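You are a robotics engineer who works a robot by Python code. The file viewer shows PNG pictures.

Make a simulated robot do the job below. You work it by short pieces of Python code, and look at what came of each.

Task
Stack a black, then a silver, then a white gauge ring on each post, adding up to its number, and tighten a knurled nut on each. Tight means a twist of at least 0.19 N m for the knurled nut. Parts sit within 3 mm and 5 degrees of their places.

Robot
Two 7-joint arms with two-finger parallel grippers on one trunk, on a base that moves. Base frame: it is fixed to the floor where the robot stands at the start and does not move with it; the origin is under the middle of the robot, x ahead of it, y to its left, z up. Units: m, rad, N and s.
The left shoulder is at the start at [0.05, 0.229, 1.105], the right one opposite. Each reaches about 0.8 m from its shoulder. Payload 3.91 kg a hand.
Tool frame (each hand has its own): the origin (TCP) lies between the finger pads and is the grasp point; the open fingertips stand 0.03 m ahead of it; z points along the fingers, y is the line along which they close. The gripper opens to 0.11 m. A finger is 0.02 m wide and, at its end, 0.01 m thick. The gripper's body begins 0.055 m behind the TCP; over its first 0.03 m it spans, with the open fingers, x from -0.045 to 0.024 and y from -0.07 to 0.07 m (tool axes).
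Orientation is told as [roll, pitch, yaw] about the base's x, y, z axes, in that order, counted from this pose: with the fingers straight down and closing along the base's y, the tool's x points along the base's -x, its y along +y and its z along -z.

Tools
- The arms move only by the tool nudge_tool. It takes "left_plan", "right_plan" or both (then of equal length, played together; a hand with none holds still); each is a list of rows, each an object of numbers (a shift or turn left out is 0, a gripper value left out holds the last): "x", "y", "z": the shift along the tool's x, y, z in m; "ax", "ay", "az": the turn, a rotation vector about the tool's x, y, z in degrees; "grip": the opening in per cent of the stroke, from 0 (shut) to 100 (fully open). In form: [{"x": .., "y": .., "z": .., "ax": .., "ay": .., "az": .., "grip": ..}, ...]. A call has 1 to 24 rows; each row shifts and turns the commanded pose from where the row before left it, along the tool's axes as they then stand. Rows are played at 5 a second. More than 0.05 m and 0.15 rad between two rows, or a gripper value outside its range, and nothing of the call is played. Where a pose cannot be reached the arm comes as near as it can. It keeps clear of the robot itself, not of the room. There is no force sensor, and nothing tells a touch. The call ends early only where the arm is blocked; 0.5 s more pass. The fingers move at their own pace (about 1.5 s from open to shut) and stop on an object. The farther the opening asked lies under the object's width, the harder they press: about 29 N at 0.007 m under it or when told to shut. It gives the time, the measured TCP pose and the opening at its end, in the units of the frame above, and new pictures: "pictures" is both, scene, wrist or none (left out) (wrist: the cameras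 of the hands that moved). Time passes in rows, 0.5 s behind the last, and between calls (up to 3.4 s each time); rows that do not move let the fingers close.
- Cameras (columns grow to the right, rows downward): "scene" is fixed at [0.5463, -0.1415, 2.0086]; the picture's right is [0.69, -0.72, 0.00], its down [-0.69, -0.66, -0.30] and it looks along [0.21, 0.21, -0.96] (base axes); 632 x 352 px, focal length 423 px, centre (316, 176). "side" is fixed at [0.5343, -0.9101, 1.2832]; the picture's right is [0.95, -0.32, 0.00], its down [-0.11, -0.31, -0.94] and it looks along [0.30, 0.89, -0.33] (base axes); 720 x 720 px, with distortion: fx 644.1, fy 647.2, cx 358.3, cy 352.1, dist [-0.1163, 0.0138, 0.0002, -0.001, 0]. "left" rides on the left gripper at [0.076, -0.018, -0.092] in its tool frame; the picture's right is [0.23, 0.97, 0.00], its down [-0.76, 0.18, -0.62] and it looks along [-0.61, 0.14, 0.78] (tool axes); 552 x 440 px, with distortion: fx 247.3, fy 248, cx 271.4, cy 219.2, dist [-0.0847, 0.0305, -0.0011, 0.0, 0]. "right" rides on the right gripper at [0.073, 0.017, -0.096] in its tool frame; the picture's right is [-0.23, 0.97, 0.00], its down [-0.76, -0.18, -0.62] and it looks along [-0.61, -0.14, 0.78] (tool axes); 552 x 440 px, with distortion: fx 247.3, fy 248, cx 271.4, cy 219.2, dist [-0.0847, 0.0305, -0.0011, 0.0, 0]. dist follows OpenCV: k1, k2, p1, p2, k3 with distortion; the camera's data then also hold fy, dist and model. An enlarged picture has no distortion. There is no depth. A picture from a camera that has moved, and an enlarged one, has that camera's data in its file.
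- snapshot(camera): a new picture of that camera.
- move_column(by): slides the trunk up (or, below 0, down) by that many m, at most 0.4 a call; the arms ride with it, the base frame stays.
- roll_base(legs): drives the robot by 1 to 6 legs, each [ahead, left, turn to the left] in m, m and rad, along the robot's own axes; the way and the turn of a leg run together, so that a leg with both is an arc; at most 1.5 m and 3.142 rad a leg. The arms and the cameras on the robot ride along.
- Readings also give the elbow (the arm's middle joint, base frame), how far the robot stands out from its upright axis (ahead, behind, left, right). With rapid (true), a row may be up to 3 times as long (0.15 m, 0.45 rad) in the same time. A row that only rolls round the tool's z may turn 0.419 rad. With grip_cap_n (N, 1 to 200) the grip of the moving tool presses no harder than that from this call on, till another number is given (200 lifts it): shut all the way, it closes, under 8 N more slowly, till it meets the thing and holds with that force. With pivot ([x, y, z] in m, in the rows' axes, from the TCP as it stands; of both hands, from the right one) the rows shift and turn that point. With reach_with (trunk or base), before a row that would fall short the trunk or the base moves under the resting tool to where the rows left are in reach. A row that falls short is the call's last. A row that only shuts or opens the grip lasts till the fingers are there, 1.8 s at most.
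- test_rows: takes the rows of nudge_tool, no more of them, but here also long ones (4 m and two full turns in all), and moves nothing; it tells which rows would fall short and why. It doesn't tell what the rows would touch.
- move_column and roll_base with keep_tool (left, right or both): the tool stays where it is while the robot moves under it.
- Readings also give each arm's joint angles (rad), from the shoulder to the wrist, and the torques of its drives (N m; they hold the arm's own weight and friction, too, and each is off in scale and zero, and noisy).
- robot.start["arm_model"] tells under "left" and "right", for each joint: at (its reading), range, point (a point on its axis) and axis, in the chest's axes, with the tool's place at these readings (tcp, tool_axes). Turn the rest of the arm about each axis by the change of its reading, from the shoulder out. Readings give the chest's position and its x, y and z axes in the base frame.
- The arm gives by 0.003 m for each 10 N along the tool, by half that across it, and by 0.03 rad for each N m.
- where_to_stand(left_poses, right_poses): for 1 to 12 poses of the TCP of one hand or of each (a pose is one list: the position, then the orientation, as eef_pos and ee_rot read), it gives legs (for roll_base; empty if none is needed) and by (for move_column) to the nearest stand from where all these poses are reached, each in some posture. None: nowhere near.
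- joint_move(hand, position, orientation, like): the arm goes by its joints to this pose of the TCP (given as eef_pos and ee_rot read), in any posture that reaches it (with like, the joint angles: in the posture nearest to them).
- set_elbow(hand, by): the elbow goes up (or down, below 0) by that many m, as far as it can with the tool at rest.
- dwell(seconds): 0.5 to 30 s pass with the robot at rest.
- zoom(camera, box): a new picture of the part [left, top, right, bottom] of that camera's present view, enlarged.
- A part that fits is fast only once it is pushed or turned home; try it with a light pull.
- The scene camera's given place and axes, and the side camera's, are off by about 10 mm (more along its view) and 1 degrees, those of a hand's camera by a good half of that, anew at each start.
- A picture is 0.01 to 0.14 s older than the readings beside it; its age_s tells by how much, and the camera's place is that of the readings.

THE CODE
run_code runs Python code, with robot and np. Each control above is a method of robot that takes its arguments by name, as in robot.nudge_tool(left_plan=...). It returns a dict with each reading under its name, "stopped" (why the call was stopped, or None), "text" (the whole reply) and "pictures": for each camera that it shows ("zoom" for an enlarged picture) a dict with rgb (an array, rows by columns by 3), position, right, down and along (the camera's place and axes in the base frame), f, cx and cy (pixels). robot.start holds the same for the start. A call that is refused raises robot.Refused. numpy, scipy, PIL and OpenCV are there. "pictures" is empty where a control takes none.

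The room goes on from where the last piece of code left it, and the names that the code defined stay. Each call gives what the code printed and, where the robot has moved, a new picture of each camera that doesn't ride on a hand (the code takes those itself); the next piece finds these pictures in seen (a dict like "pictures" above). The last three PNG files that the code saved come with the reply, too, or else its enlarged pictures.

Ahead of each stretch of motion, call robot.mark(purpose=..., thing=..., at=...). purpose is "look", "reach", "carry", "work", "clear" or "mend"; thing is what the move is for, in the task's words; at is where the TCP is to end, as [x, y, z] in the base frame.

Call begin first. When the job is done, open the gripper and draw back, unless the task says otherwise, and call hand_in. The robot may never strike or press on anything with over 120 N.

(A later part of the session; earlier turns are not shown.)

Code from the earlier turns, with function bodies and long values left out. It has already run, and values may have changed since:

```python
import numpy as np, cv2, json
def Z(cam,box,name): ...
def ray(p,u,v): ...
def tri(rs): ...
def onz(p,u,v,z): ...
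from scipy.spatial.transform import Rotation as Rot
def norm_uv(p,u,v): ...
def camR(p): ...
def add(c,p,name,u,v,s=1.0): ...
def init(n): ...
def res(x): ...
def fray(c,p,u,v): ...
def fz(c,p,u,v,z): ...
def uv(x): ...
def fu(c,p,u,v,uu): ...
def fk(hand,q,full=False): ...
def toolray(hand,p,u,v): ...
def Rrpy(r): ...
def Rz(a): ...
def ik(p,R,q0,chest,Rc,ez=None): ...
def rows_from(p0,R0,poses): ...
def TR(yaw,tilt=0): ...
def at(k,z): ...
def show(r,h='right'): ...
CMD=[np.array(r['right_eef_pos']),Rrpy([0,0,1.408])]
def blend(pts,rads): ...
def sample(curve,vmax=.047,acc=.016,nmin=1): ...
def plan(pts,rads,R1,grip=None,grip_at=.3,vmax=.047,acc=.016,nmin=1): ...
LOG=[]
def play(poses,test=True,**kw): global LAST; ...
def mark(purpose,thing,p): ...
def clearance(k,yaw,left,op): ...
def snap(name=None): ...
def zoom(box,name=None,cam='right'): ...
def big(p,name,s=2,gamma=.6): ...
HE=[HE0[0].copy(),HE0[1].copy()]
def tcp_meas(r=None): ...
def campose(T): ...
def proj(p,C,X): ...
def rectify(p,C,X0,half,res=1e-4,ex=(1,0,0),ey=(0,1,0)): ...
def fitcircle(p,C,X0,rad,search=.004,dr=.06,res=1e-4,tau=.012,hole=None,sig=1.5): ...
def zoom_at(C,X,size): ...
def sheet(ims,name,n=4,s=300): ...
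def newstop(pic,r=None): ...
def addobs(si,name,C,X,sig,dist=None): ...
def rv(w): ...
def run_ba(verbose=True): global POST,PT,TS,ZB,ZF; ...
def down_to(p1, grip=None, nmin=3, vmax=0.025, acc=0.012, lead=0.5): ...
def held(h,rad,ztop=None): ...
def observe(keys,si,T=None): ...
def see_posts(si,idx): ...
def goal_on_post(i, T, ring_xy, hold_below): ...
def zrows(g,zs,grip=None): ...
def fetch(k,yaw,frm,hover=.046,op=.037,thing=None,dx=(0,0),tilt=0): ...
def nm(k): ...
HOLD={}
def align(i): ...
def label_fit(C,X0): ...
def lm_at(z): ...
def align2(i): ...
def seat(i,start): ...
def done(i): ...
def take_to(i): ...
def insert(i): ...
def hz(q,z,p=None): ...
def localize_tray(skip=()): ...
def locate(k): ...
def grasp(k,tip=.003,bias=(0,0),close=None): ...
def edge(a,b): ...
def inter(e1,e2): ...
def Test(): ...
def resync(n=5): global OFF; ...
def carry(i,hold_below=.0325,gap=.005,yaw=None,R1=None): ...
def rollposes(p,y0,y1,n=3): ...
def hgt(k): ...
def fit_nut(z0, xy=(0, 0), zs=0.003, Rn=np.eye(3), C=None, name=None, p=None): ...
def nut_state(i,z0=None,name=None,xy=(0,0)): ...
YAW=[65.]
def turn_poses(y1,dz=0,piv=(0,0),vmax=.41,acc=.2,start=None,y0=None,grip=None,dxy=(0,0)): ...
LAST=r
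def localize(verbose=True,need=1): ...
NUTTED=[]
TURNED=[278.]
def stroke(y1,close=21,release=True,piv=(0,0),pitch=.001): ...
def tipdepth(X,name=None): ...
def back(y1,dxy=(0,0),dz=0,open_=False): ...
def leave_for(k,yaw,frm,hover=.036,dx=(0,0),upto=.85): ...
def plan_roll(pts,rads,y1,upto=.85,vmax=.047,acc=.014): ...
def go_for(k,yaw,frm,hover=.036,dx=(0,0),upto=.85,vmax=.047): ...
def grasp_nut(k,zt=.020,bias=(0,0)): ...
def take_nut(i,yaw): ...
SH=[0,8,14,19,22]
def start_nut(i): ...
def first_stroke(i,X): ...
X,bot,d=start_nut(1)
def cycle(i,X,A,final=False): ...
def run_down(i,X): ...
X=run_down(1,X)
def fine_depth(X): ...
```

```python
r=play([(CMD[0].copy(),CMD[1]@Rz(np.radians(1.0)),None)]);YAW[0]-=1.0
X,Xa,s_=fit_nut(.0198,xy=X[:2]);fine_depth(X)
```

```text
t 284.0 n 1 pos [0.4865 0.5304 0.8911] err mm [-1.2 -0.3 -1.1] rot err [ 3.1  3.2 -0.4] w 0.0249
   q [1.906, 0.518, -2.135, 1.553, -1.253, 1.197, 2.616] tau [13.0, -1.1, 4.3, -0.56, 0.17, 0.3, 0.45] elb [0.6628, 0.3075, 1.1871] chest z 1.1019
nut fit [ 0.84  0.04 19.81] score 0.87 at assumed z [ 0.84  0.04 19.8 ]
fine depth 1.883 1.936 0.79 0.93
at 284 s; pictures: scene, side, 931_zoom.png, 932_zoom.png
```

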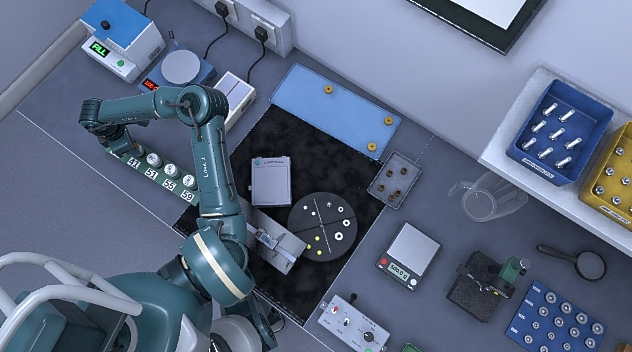

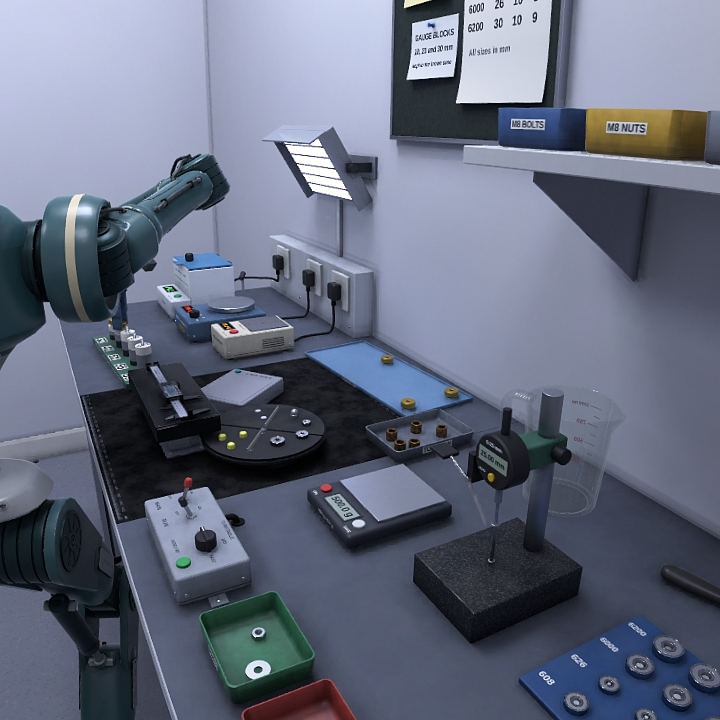

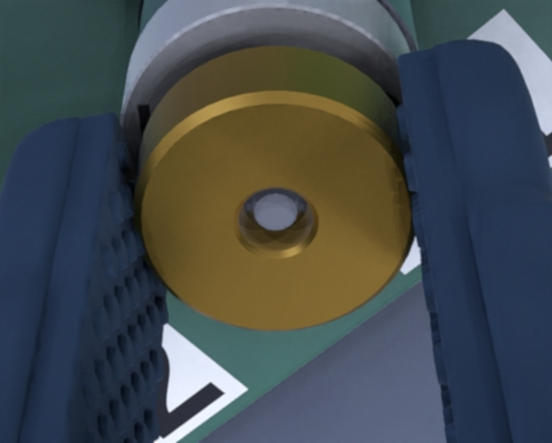

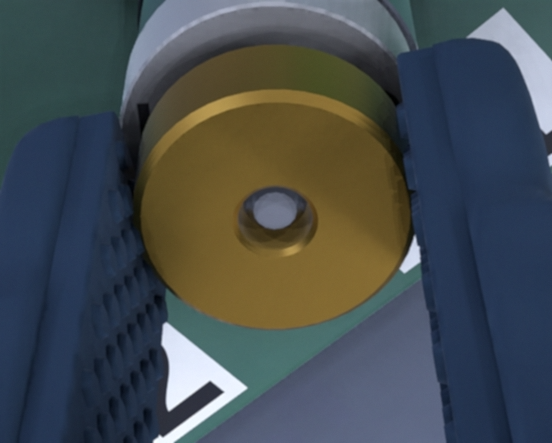

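```python
def patch(X):
    C=(HE[0],HE[1]);p=zoom_at(C,X,.005);return rectify(p,C,X,.006,2e-5)[0]
pa=patch(X)
mark('work','knurled nut',CMD[0])
back(YAW[0]+120,open_=True);X1,Xa,s_=fit_nut(.0195,zs=.004);assert np.linalg.norm(X1[:2])<.0025
stroke(YAW[0]-120,close=1e-9,release=False,piv=X1[:2]*[1,0],pitch=0)
X,Xa,s_=fit_nut(.0198,zs=.004);fine_depth(X);tipdepth(X);pb_=patch(X);sheet([(255*(q/255.)**.6).astype(np.uint8) for q in (pa,pb_)],'a',2,550)
```

```text
t 286.2 n 8 pos [0.4862 0.5301 0.8908] err mm [-1.5 -0.6 -1.4] rot err [-1.3 -3.3 -0.6] w 0.0328
   q [1.796, 0.56, -1.977, 1.55, -1.367, 1.299, 0.552] tau [13.71, -1.17, 5.88, -0.59, -0.21, -0.1, 0.23] elb [0.6727, 0.3065, 1.1583] chest z 1.1048
nut fit [ 0.49  0.71 19.49] score 0.93 at assumed z [ 0.49  0.71 19.5 ]
t 288.5 n 8 pos [0.4861 0.5305 0.8907] err mm [-1.  -0.8 -1.5] rot err [-4.1  0.3  2.6] w 0.0251
   q [1.906, 0.51, -2.138, 1.545, -1.243, 1.203, 2.609] tau [14.76, -1.4, 5.87, -1.21, -0.05, -0.14, 0.42] elb [0.6583, 0.3061, 1.1816] chest z 1.1022
turned 1610.0
nut fit [ 1.7   0.04 19.22] score 0.87 at assumed z [ 1.34 -0.03 19.8 ]
fine depth 1.875 1.961 0.77 0.93
tip below nut top 1.9 contrast 68.7
at 289 s; pictures: scene, side, a.png
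```

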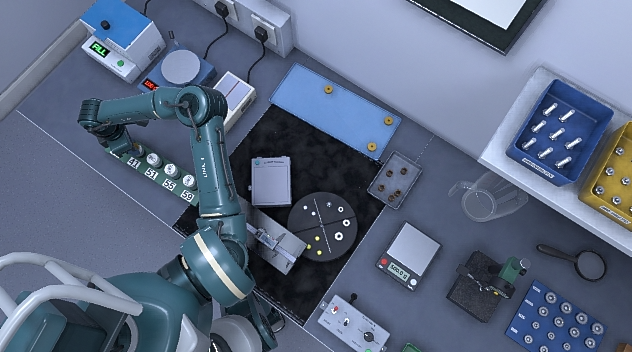

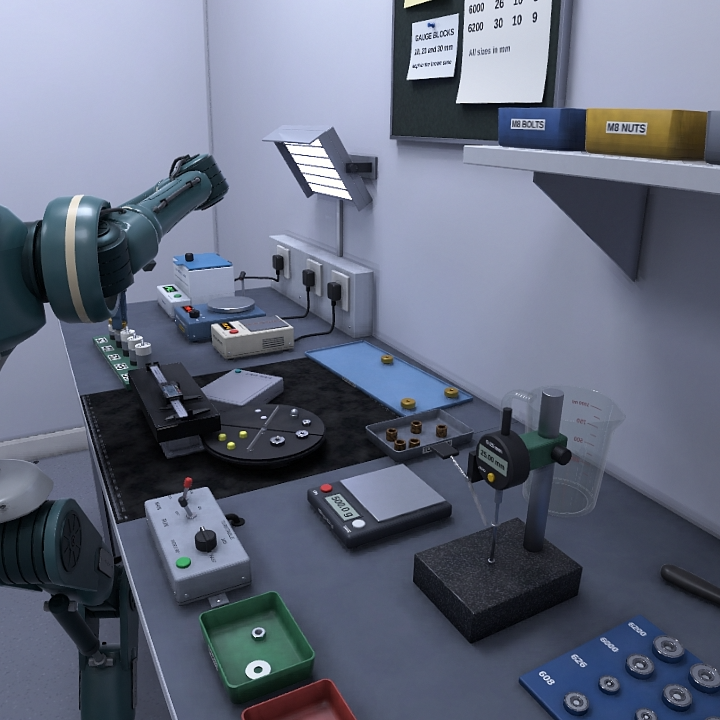

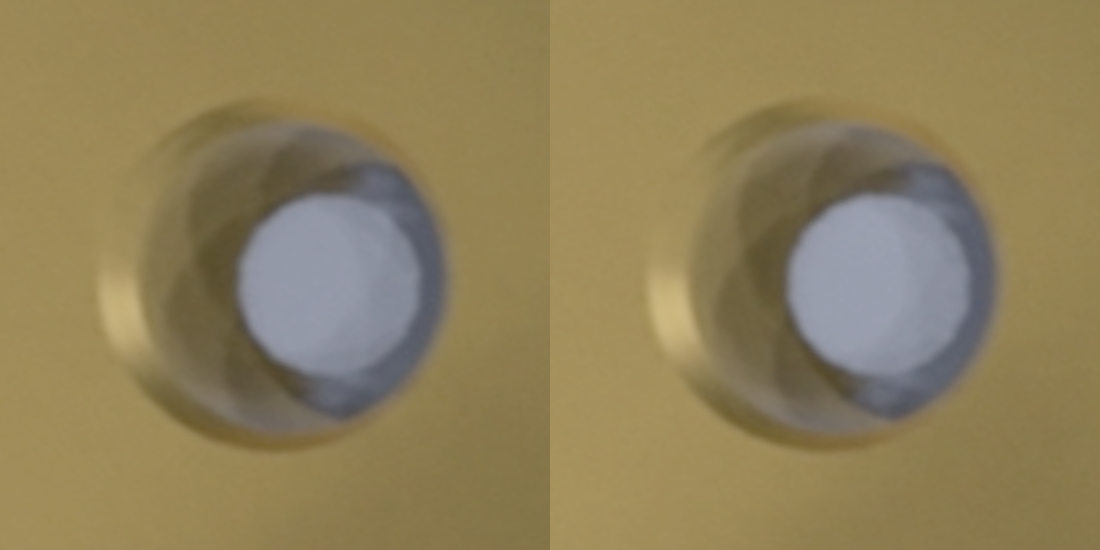

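```python
r0=LAST;X0=X.copy();p0=CMD[0].copy()
r=play(zrows(p0,[-.003,-.006]));X,Xa,s_=fit_nut(X0[2],xy=X0[:2],zs=.004)
def jac(r):
    q=np.array(r['right_joint angles']);t,M=fk('right',q);J=[]
    for i in range(7):
        d=q.copy();d[i]+=1e-5;t2,M2=fk('right',d);J.append(np.r_[(t2-t),Rot.from_matrix(M2@M.T).as_rotvec()]/1e-5)
    return np.array(J)
J=jac(r);dt=np.array(r['right_joint torques'])-np.array(r0['right_joint torques'])
print(dt,J[:,2]);print('force',np.linalg.lstsq(J[:5,:3],dt[:5],rcond=None)[0],'slip mm',(X0[2]-X[2])*1000,(X0[2]-Xa[2]))
print('ray shift',np.round((Xa-X0)*1000,2))
```

```text
t 289.2 n 2 pos [0.4861 0.5305 0.8906] err mm [-1.  -0.8  4.4] rot err [-4.1  0.3  2.6] w 0.0251
   q [1.904, 0.508, -2.136, 1.539, -1.244, 1.203, 2.608] tau [9.35, -2.31, 3.23, -1.31, -0.8, -0.92, 0.34] elb [0.6583, 0.3061, 1.1816] chest z 1.1015
nut fit [ 1.67  0.02 19.27] score 0.86 at assumed z [ 1.7   0.03 19.22]
[-5.41 -0.91 -2.64 -0.1  -0.75 -0.78 -0.08] [ 0.4595  0.023   0.2815 -0.0962  0.0004  0.0005 -0.    ]
force [  6.4593   2.8739 -14.6801] slip mm -0.04659830663807443 3.469446951953614e-18
ray shift [ 0.   -0.02 -0.  ]
at 289 s; pictures: scene, side, 947_zoom.png
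```

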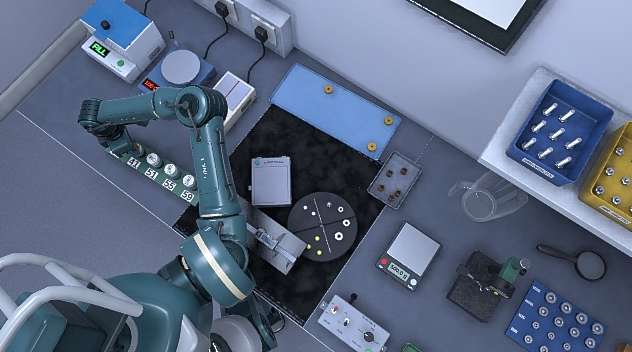

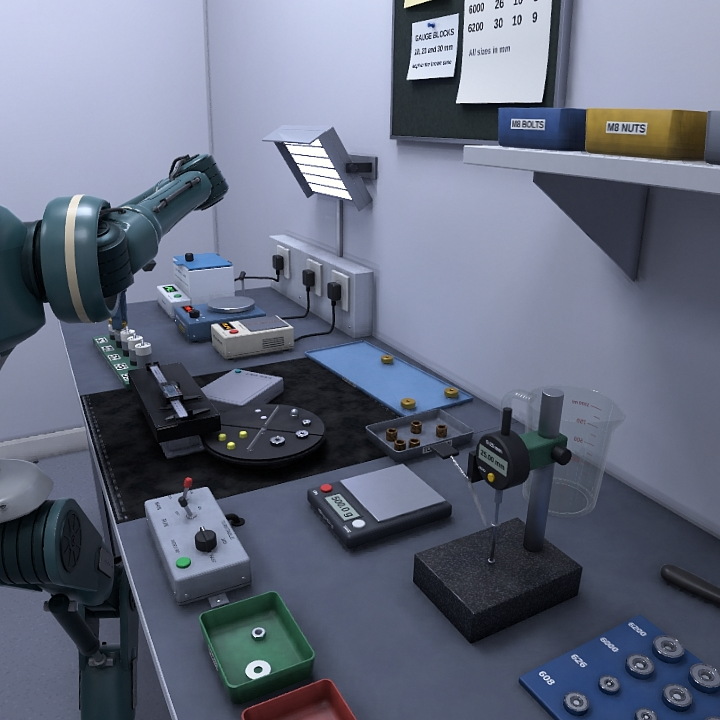

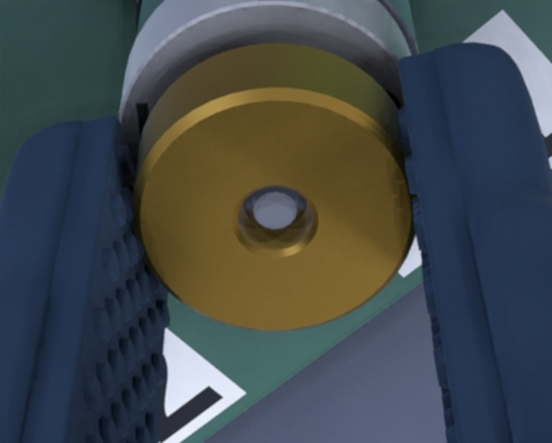

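```python
def let_go(i,p=None):
    p=CMD[0].copy() if p is None else p;mark('clear','knurled nut',p+[0,0,.04])
    play(([(p,CMD[1].copy(),None)] if np.linalg.norm(p-CMD[0])>1e-4 else [])+[(p,CMD[1].copy(),33/1.1)]);NUTTED.append(i)
    X,Xa,s_=fit_nut(.019,zs=.004);fine_depth(X)
    L=LOG[-12:];dp=np.median([np.array(r['right_eef_pos'])-p_ for p_,R,r in L],0);dw=np.mean([Rot.from_matrix(Rrpy(r['right_ee_rot'])@R.T).as_rotvec() for p_,R,r in L],0)
    print('resync',np.round(dp*1000,1),np.round(dw*1000,1));CMD[0]=CMD[0]+dp;CMD[1]=rv(dw)@CMD[1];LOG.clear()
let_go(1,p0);go_for('N2',5,1,vmax=.044);grasp_nut('N2');X=take_nut(2,70);snap('b')
```

```text
t 289.9 n 2 pos [0.4864 0.5311 0.8899] err mm [-0.7 -0.2 -2.3] rot err [-2.2 -0.3  0.6] w 0.0331
   q [1.906, 0.511, -2.136, 1.541, -1.244, 1.203, 2.609] tau [13.74, -1.92, 5.62, -1.42, -0.12, -0.12, 0.25] elb [0.6602, 0.3079, 1.1801] chest z 1.1006
nut fit [ 1.2   1.09 19.49] score 0.88 at assumed z [ 1.51  1.15 19.  ]
fine depth 1.832 1.926 0.83 0.94
resync [-0.9 -0.4 -1.3] [0.1 0.1 0. ]
t 293.9 n 18 pos [1.0187 0.2793 0.8708] err mm [-1.4 -2.2  0.4] rot err [ 0.3 -3.  -7.3] w 0.0331
   q [1.805, 1.398, -2.1, 0.789, -1.332, 1.388, -2.456] tau [7.48, -4.16, 4.34, -0.58, -0.18, -0.21, 0.31] elb [0.7926, 0.0897, 1.1114] chest z 1.1043
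nut fit [-0.71  1.13 52.91] score 0.8 at assumed z [-0.39  1.19 52.26]
t 295.9 n 4 pos [1.0212 0.2818 0.8399] err mm [ 0.6 -0.9  2.1] rot err [-1.7 -3.2 -7.3] w 0.0248
   q [1.67, 1.354, -2.107, 0.728, -1.223, 1.299, -2.492] tau [7.33, -2.65, 3.94, -1.5, -0.05, -0.16, 0.27] elb [0.7883, 0.103, 1.1018] chest z 1.1043
nut fit [ 1.21  0.03 20.73] score 0.86 at assumed z [ 1.68  0.11 20.  ]
t 299.8 n 17 pos [0.5023 0.4698 0.9189] err mm [-0.3  0.5  0. ] rot err [ 0.5 -4.4  0.3] w 0.0248
   q [1.836, 0.754, -1.895, 1.833, -1.422, 1.389, -1.92] tau [12.18, -2.03, 6.11, -0.11, -0.18, -0.18, 0.33] elb [0.7178, 0.2634, 1.1603] chest z 1.1046
nut fit [ 1.07 -0.04 21.09] score 0.86 at assumed z [ 1.3   0.   20.73]
localize n 4 d [-0.3  0.7 -0.3  0.   0.   1.6] cost 0.7 actual-cmd [-0.5  1.  -0.3]
nut bottom rel. tip [-0.23  1.13  4.74] gap to ring 16.75
at 300 s; pictures: scene, side, a.png, b.png
```

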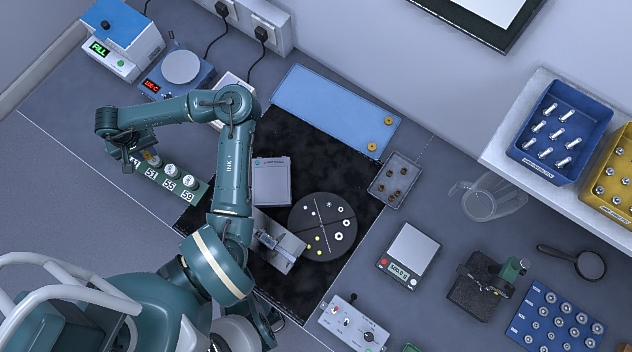

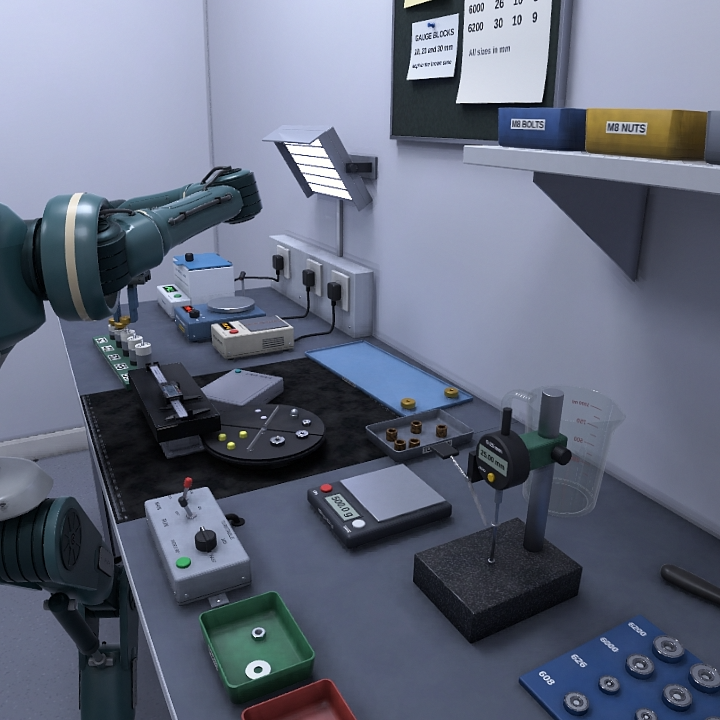

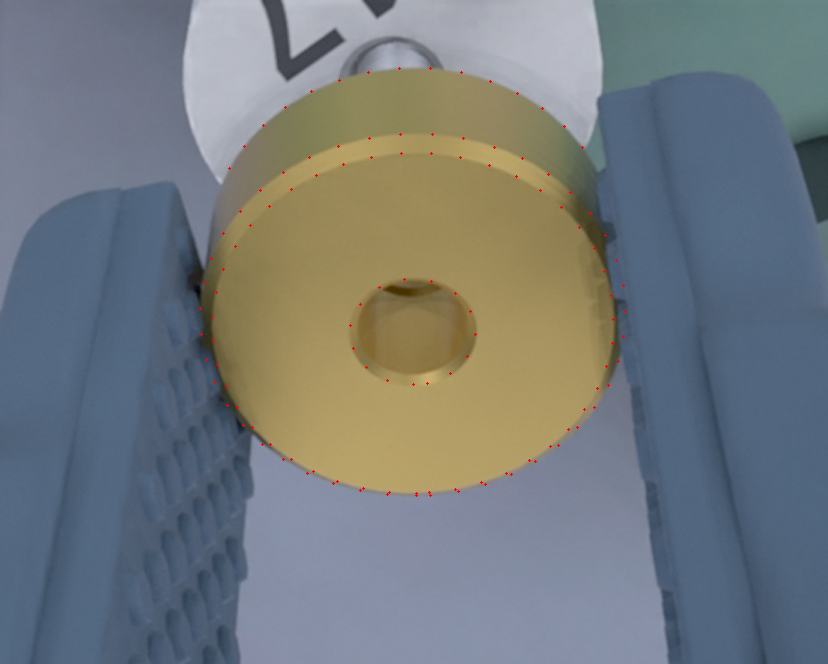

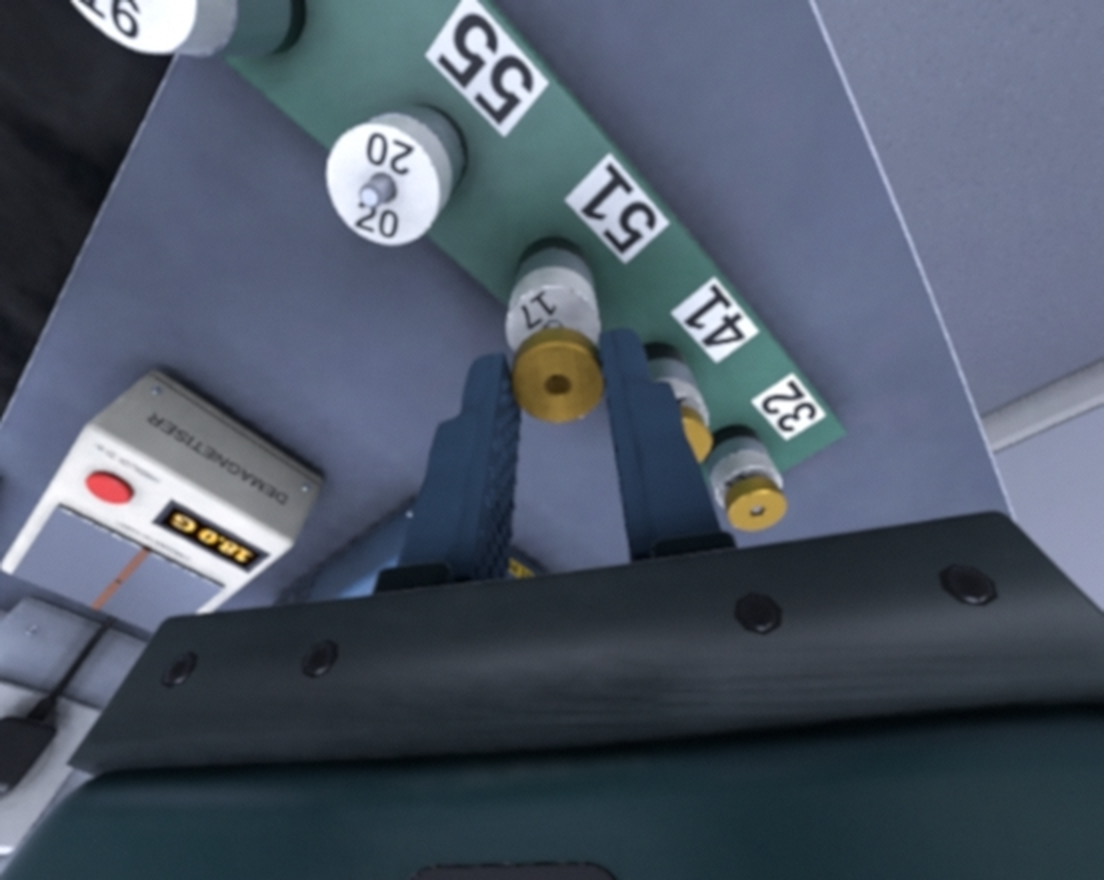

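```python
X,bot,d=start_nut(2)
assert abs(d*1000-5.9)<.35
X,d=first_stroke(2,X);assert abs(d*1000-(6-TURNED[0]/360))<.2
X=run_down(2,X);fine_depth(X)
```

```text
t 301.3 n 6 pos [0.5023 0.468  0.9064] err mm [-0.5 -0.1  1.3] rot err [ 1.2 -2.6  0.3] w 0.0248
   q [1.843, 0.75, -1.934, 1.84, -1.426, 1.353, -1.92] tau [11.4, -1.33, 4.92, 0.2, -0.02, 0.3, 0.32] elb [0.7179, 0.2628, 1.1577] chest z 1.1005
nut fit [ 0.97  0.   21.17] score 0.85 at assumed z [ 1.24  0.06 20.73]
localize n 4 d [ 0.1  1.1 -0.4  0.3 -0.1  1.5] cost 0.9 actual-cmd [-0.2  1.   0.4]
nut bottom rel. tip [ 0.25  0.2  -8.42] gap to ring 3.59
tip below nut top 5.95 contrast 19.6
t 304.4 n 14 pos [0.5016 0.467  0.9042] err mm [ 0.  -0.4 -0.2] rot err [-0.6 -2.9 -5.6] w 0.033
   q [2.021, 0.674, -2.189, 1.845, -1.302, 1.183, 2.615] tau [12.67, -2.96, 5.94, -1.23, -0.06, -0.03, 0.22] elb [0.6954, 0.2683, 1.2027] chest z 1.1013
turned 261
nut fit [ 0.76 -1.15 18.97] score 0.87 at assumed z [ 0.74 -1.16 19.  ]
tip below nut top 5.15 contrast 17.0
expected 5.28
t 307.8 n 15 pos [0.5017 0.4671 0.905 ] err mm [-0.3 -0.8  0.1] rot err [-2.2  0.   1.1] w 0.033
   q [1.805, 0.757, -1.895, 1.841, -1.447, 1.374, -2.719] tau [11.95, -1.55, 6.27, -0.2, -0.13, -0.16, 0.25] elb [0.7189, 0.2664, 1.153] chest z 1.1009
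nut fit [ 0.47 -0.67 19.68] score 0.88 at assumed z [ 0.59 -0.65 19.5 ]
t 312.0 n 17 pos [0.5027 0.4666 0.9026] err mm [ 0.1 -1.1 -1.5] rot err [ 1.  -0.2 -1.6] w 0.0331
   q [2.009, 0.682, -2.176, 1.845, -1.312, 1.187, 2.611] tau [12.69, -2.91, 5.66, -0.69, -0.16, -0.12, 0.31] elb [0.7019, 0.2667, 1.1985] chest z 1.103
nut fit [-0.12 -1.16 19.52] score 0.87 at assumed z [ 0.21 -1.09 19.  ]
tip below nut top 4.35 contrast 35.6
turned 568.25 expected 4.42
t 315.6 n 15 pos [0.501  0.4673 0.9017] err mm [-1.7 -1.  -2.4] rot err [ 2.2 -0.  -2.9] w 0.0331
   q [1.785, 0.761, -1.887, 1.843, -1.466, 1.37, -2.71] tau [12.13, -1.98, 6.06, -0.16, -0.1, -0.11, 0.22] elb [0.7177, 0.2667, 1.151] chest z 1.1053
nut fit [ 0.15 -0.67 18.47] score 0.88 at assumed z [-0.52 -0.8  19.5 ]
t 319.6 n 17 pos [0.501  0.4681 0.9021] err mm [-1.6 -0.1 -1.1] rot err [-1.8  1.4  1.4] w 0.0331
   q [2.005, 0.681, -2.169, 1.84, -1.309, 1.194, 2.609] tau [12.2, -2.36, 5.66, -0.81, -0.11, -0.06, 0.3] elb [0.7006, 0.2676, 1.1975] chest z 1.102
nut fit [ 0.71 -0.91 18.85] score 0.87 at assumed z [ 0.61 -0.92 19.  ]
tip below nut top 3.5 contrast 52.7
turned 875.5 expected 3.57
t 323.0 n 15 pos [0.5005 0.4684 0.9016] err mm [-2.5 -0.2 -2.3] rot err [-0.4  0.9  1.1] w 0.0331
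   q [1.782, 0.759, -1.887, 1.841, -1.466, 1.368, -2.714] tau [11.92, -2.11, 6.41, -0.5, -0.1, -0.05, 0.26] elb [0.718, 0.2672, 1.149] chest z 1.1053
nut fit [ 0.52 -1.16 17.96] score 0.88 at assumed z [-0.48 -1.37 19.5 ]
t 326.9 n 17 pos [0.5038 0.4663 0.9001] err mm [-0.2 -2.3 -2.9] rot err [ 3.5  2.4 -2.6] w 0.0329
   q [1.997, 0.693, -2.161, 1.848, -1.326, 1.196, 2.616] tau [12.48, -2.87, 5.78, -1.25, 0.0, -0.02, 0.23] elb [0.703, 0.2659, 1.1929] chest z 1.1033
nut fit [-1.56 -1.43 18.34] score 0.88 at assumed z [-2.   -1.52 19.  ]
tip below nut top 2.65 contrast 74.5
turned 1182.75 expected 2.71
t 330.3 n 15 pos [0.5025 0.4682 0.901 ] err mm [-0.9 -1.2 -3.2] rot err [ 2.2 -4.5  0.1] w 0.0329
   q [1.801, 0.759, -1.894, 1.841, -1.456, 1.37, -2.717] tau [11.95, -1.73, 6.15, -0.49, -0.11, -0.11, 0.27] elb [0.7153, 0.2628, 1.148] chest z 1.1003
nut fit [ 0.43 -0.05 19.06] score 0.88 at assumed z [ 0.14 -0.11 19.5 ]
t 334.5 n 16 pos [0.5029 0.468  0.8996] err mm [-0.3 -1.1 -3.9] rot err [ 2.6 -2.5  3.4] w 0.025
   q [1.991, 0.686, -2.159, 1.841, -1.33, 1.196, 2.613] tau [11.73, -2.85, 4.83, -0.68, 0.12, -0.07, 0.45] elb [0.6988, 0.2661, 1.1963] chest z 1.103
nut fit [ 0.47  0.01 19.03] score 0.88 at assumed z [ 0.49  0.02 19.  ]
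tip below nut top 1.85 contrast 83.2
turned 1490.0 expected 2
twist over idle 0.17
fine depth 1.88 1.962 0.85 0.97
at 334 s; pictures: scene, side, b.png, a.png
```

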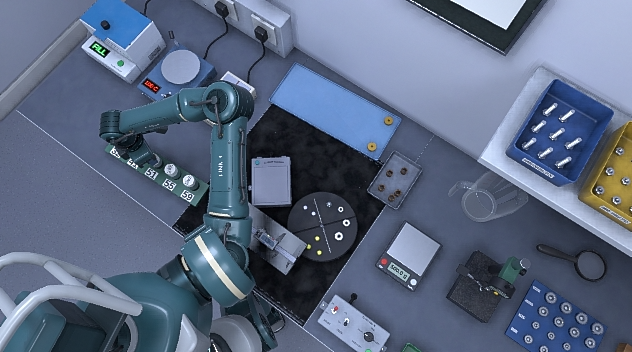

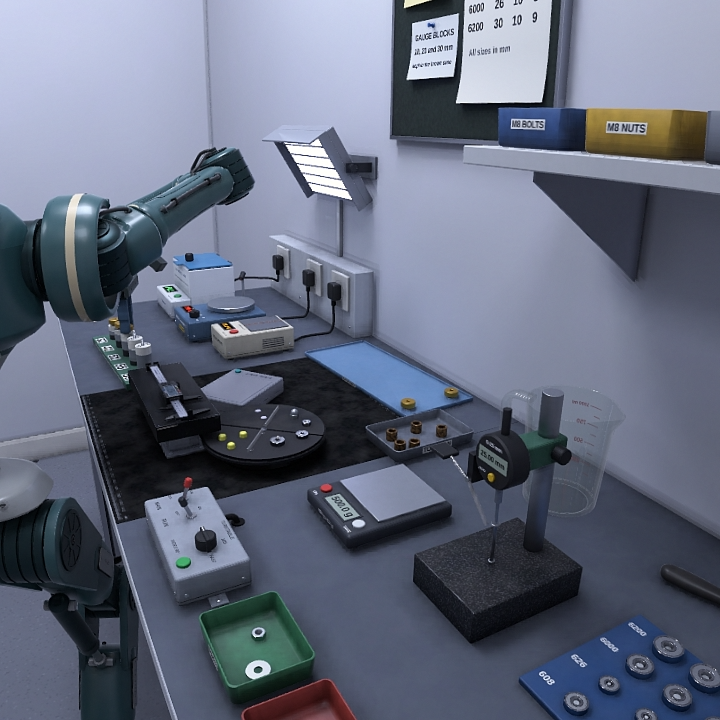

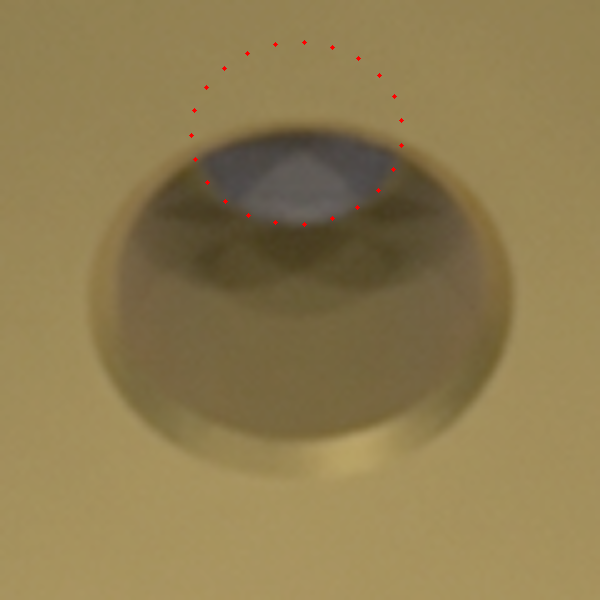

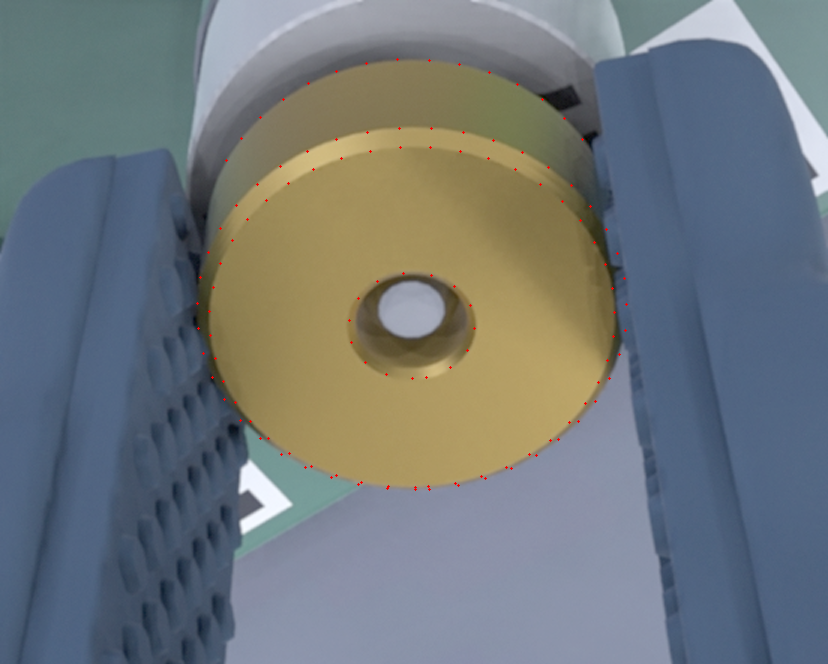

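```python
let_go(2);go_for('N5',5,2,vmax=.044);snap('c');grasp_nut('N5');X=take_nut(3,72);snap('b')
```

```text
t 335.0 n 1 pos [0.5029 0.4678 0.8994] err mm [-0.3 -1.3 -4.1] rot err [ 2.6 -2.5  1.4] w 0.033
   q [1.991, 0.686, -2.161, 1.843, -1.33, 1.196, 2.616] tau [11.98, -2.05, 5.55, -0.56, -0.21, -0.2, 0.29] elb [0.6988, 0.2661, 1.1963] chest z 1.103
nut fit [ 0.32 -0.21 18.97] score 0.88 at assumed z [ 0.3  -0.22 19.  ]
fine depth 1.845 1.958 0.85 0.96
resync [-0.3 -0.9 -1.9] [ 0.9 -1.3 -0.3]
t 339.2 n 19 pos [0.9716 0.0581 0.8697] err mm [-1.3 -1.8 -0.7] rot err [-1.1  0.9 -0.3] w 0.033
   q [1.749, 2.122, -1.738, 1.401, -1.662, 1.539, -2.531] tau [-1.22, -3.91, 6.11, 1.28, -0.17, -0.18, 0.33] elb [0.7298, -0.1162, 1.0696] chest z 1.1003
nut fit [-0.04  0.8  51.89] score 0.8 at assumed z [ 0.11  0.83 51.6 ]
t 341.1 n 4 pos [0.9713 0.0592 0.8382] err mm [-1.5 -1.5 -0.4] rot err [-1.1  0.9 -2.3] w 0.0251
   q [1.799, 2.122, -1.857, 1.386, -1.674, 1.461, -2.531] tau [-1.53, -4.27, 6.17, 1.03, -0.11, -0.14, 0.25] elb [0.7303, -0.116, 1.063] chest z 1.1027
nut fit [-1.03  0.01 20.49] score 0.86 at assumed z [-0.71  0.07 20.  ]
t 345.1 n 18 pos [0.5145 0.405  0.9206] err mm [-2.   0.1 -2. ] rot err [-3.8 -1.9 -0.6] w 0.0251
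   q [1.635, 0.962, -1.599, 2.098, -1.524, 1.578, -1.85] tau [10.24, -1.14, 5.92, 0.44, -0.14, -0.21, 0.28] elb [0.7527, 0.2202, 1.1089] chest z 1.0972
nut fit [-1.26 -0.02 20.87] score 0.86 at assumed z [-1.01  0.03 20.49]
localize n 4 d [ 0.9 -0.9 -2.2 -0.  -0.4 -0.7] cost 1.3 actual-cmd [-0.4 -0.9 -3.4]
nut bottom rel. tip [-0.19 -0.78  1.61] gap to ring 13.62
at 345 s; pictures: scene, side, c.png, a.png, b.png
```

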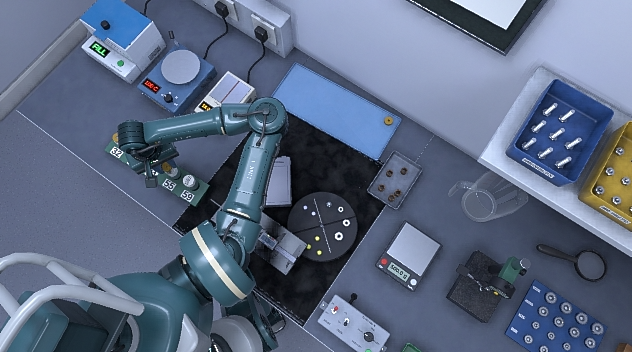

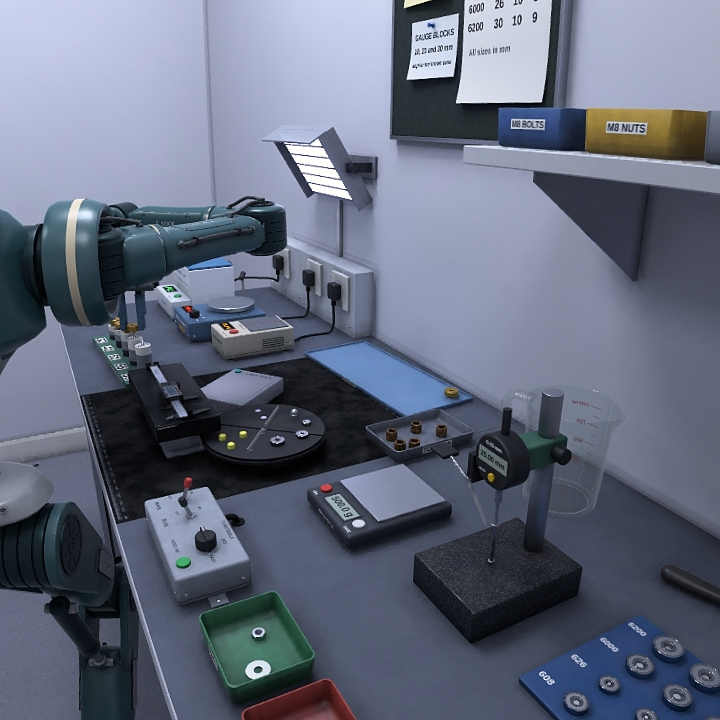

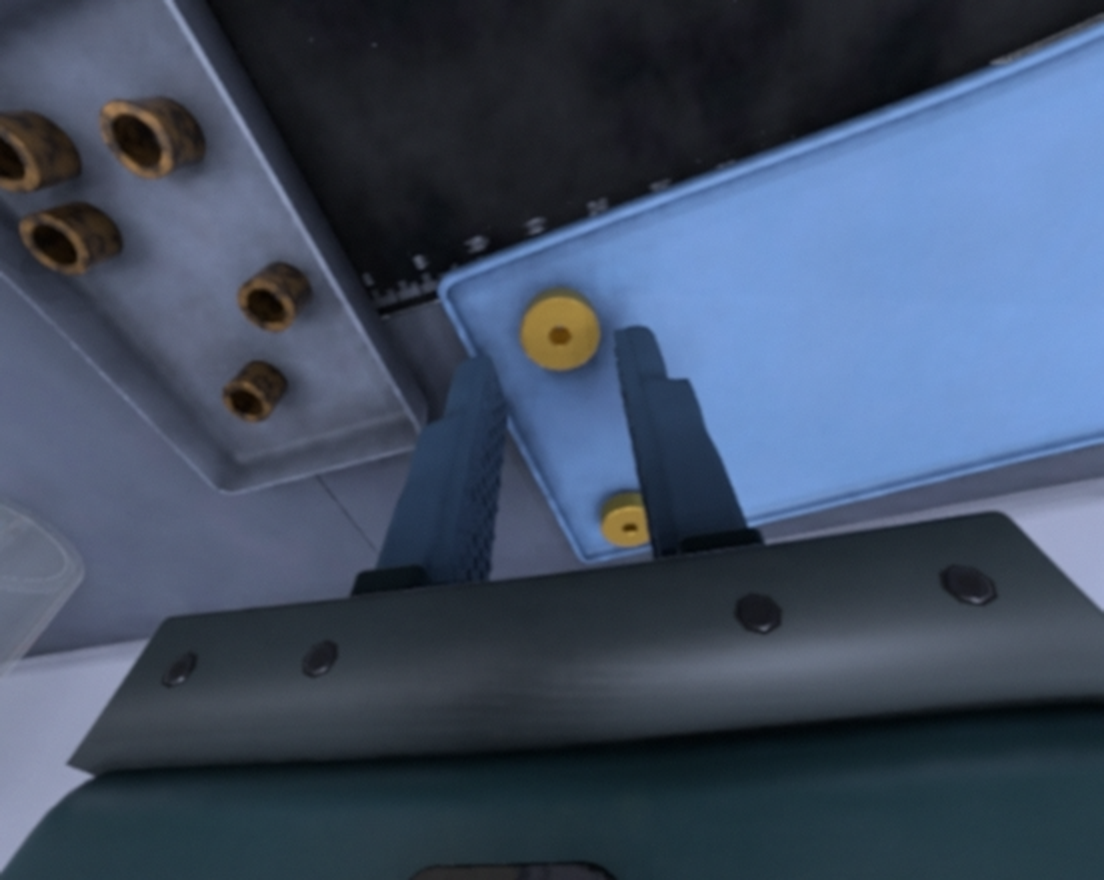

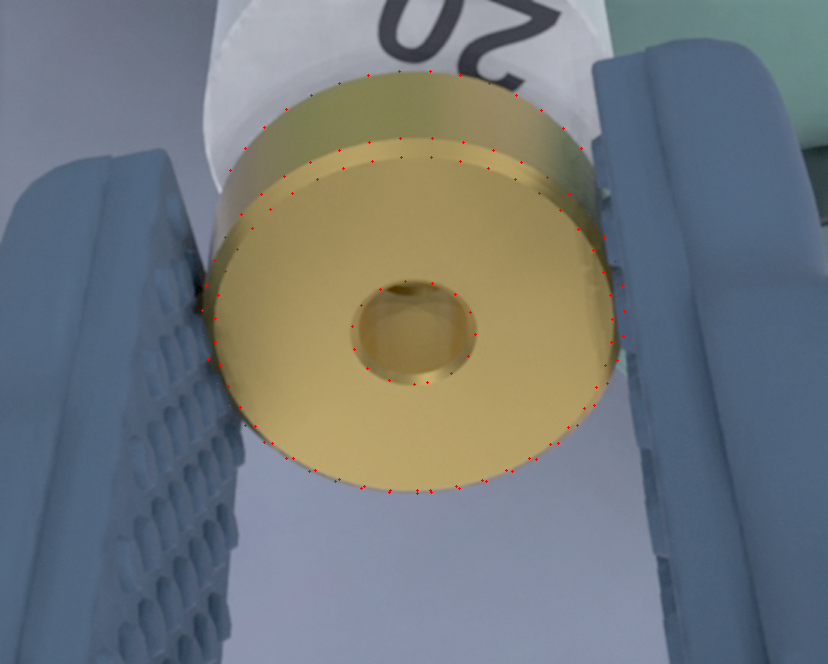

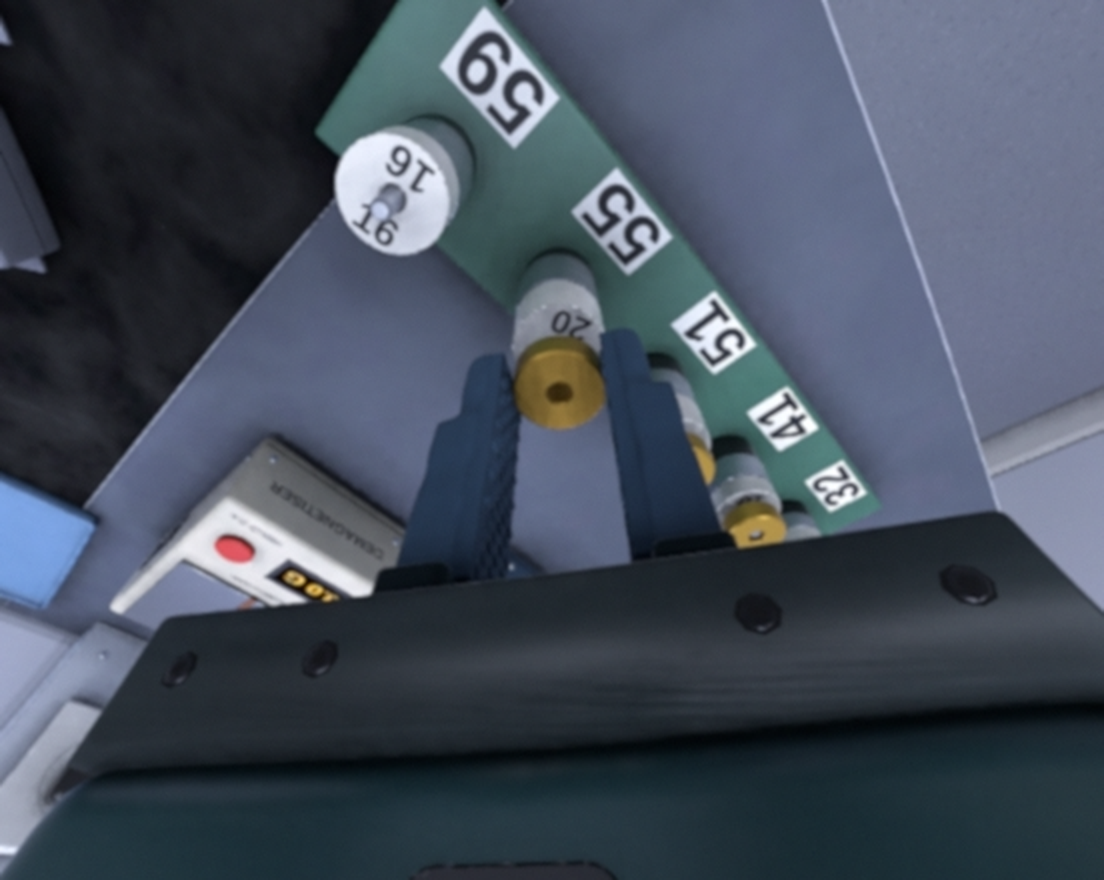

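```python
X,bot,d=start_nut(3)
assert abs(d*1000-5.9)<.35
X,d=first_stroke(3,X);assert abs(d*1000-(6-TURNED[0]/360))<.2
```

```text
t 346.5 n 6 pos [0.5165 0.4061 0.9098] err mm [-0.2  0.4 -2.2] rot err [-3.8 -1.9 -0.6] w 0.0251
   q [1.616, 0.958, -1.609, 2.093, -1.546, 1.56, -1.854] tau [10.22, -1.84, 5.67, 0.31, -0.2, -0.25, 0.25] elb [0.7508, 0.2218, 1.1023] chest z 1.0971
nut fit [-1.21  0.   20.79] score 0.85 at assumed z [-1.01  0.04 20.49]
localize n 4 d [-0.1 -0.4 -1.2  0.5 -0.2 -1. ] cost 0.7 actual-cmd [-0.2 -0.2 -2.5]
nut bottom rel. tip [ 0.1   0.63 -8.05] gap to ring 3.97
tip below nut top 6.35 contrast 1.1
Traceback (most recent call last):
  File "code80", line 3, in <module>
    assert abs(d*1000-5.9)<.35
           ^^^^^^^^^^^^^^^^^^^
AssertionError
at 347 s; pictures: scene, side, b.png
```

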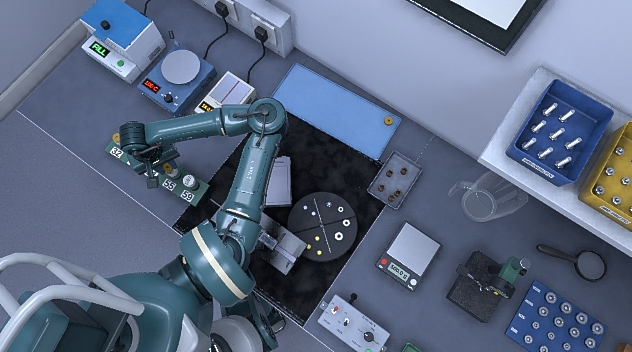

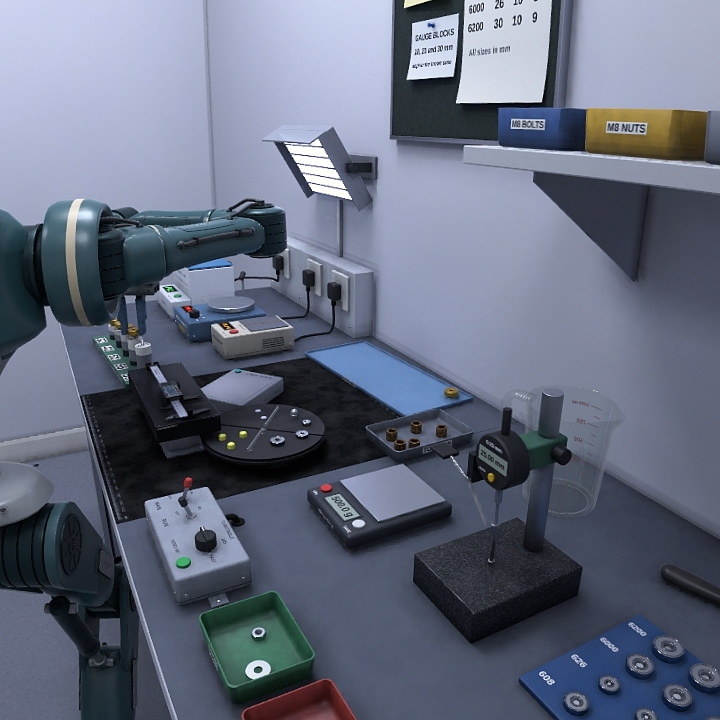

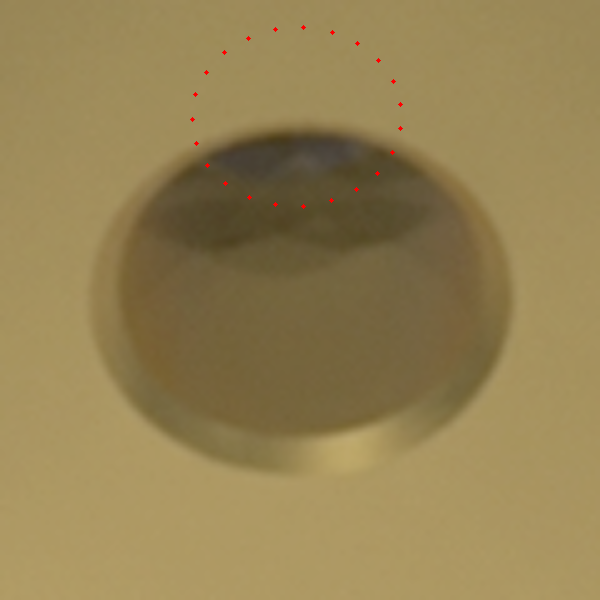

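```python
r=play([(CMD[0]+[-.0001,-.0005,-.0013],CMD[1].copy(),None)])
T,X,bot=nut_state(3,xy=HOLD['ring'][:2]);d=tipdepth(X,'b')
assert abs(d*1000-5.9)<.25
X,d=first_stroke(3,X);assert abs(d*1000-(6-TURNED[0]/360))<.2
```

```text
t 346.8 n 1 pos [0.5164 0.4055 0.9094] err mm [-0.2  0.3 -1.3] rot err [-3.8 -1.9 -2.6] w 0.0251
   q [1.614, 0.958, -1.609, 2.093, -1.548, 1.56, -1.852] tau [9.53, -1.92, 5.76, 0.14, -0.24, -0.43, 0.27] elb [0.7508, 0.2218, 1.1023] chest z 1.0972
nut fit [-1.05  0.01 20.95] score 0.85 at assumed z [-0.75  0.07 20.49]
localize n 4 d [ 0.3 -0.1 -1.2 -0.4 -0.   0.4] cost 0.5 actual-cmd [ 0.1  0.  -2. ]
nut bottom rel. tip [ 0.32  0.2  -8.95] gap to ring 3.06
tip below nut top 5.85 contrast 21.3
t 349.9 n 14 pos [0.5178 0.4052 0.9076] err mm [-0.2 -0.9 -2.4] rot err [-3.8  2.4 -1.9] w 0.033
   q [1.599, 0.965, -1.613, 2.093, -1.562, 1.548, 2.646] tau [10.32, -0.93, 6.04, 0.36, -0.06, -0.14, 0.22] elb [0.7519, 0.2193, 1.1064] chest z 1.1
turned 258
nut fit [-0.43 -0.87 19.69] score 0.89 at assumed z [ 0.02 -0.78 19.  ]
tip below nut top 5.2 contrast 18.9
expected 5.28
at 350 s; pictures: scene, side, b.png
```

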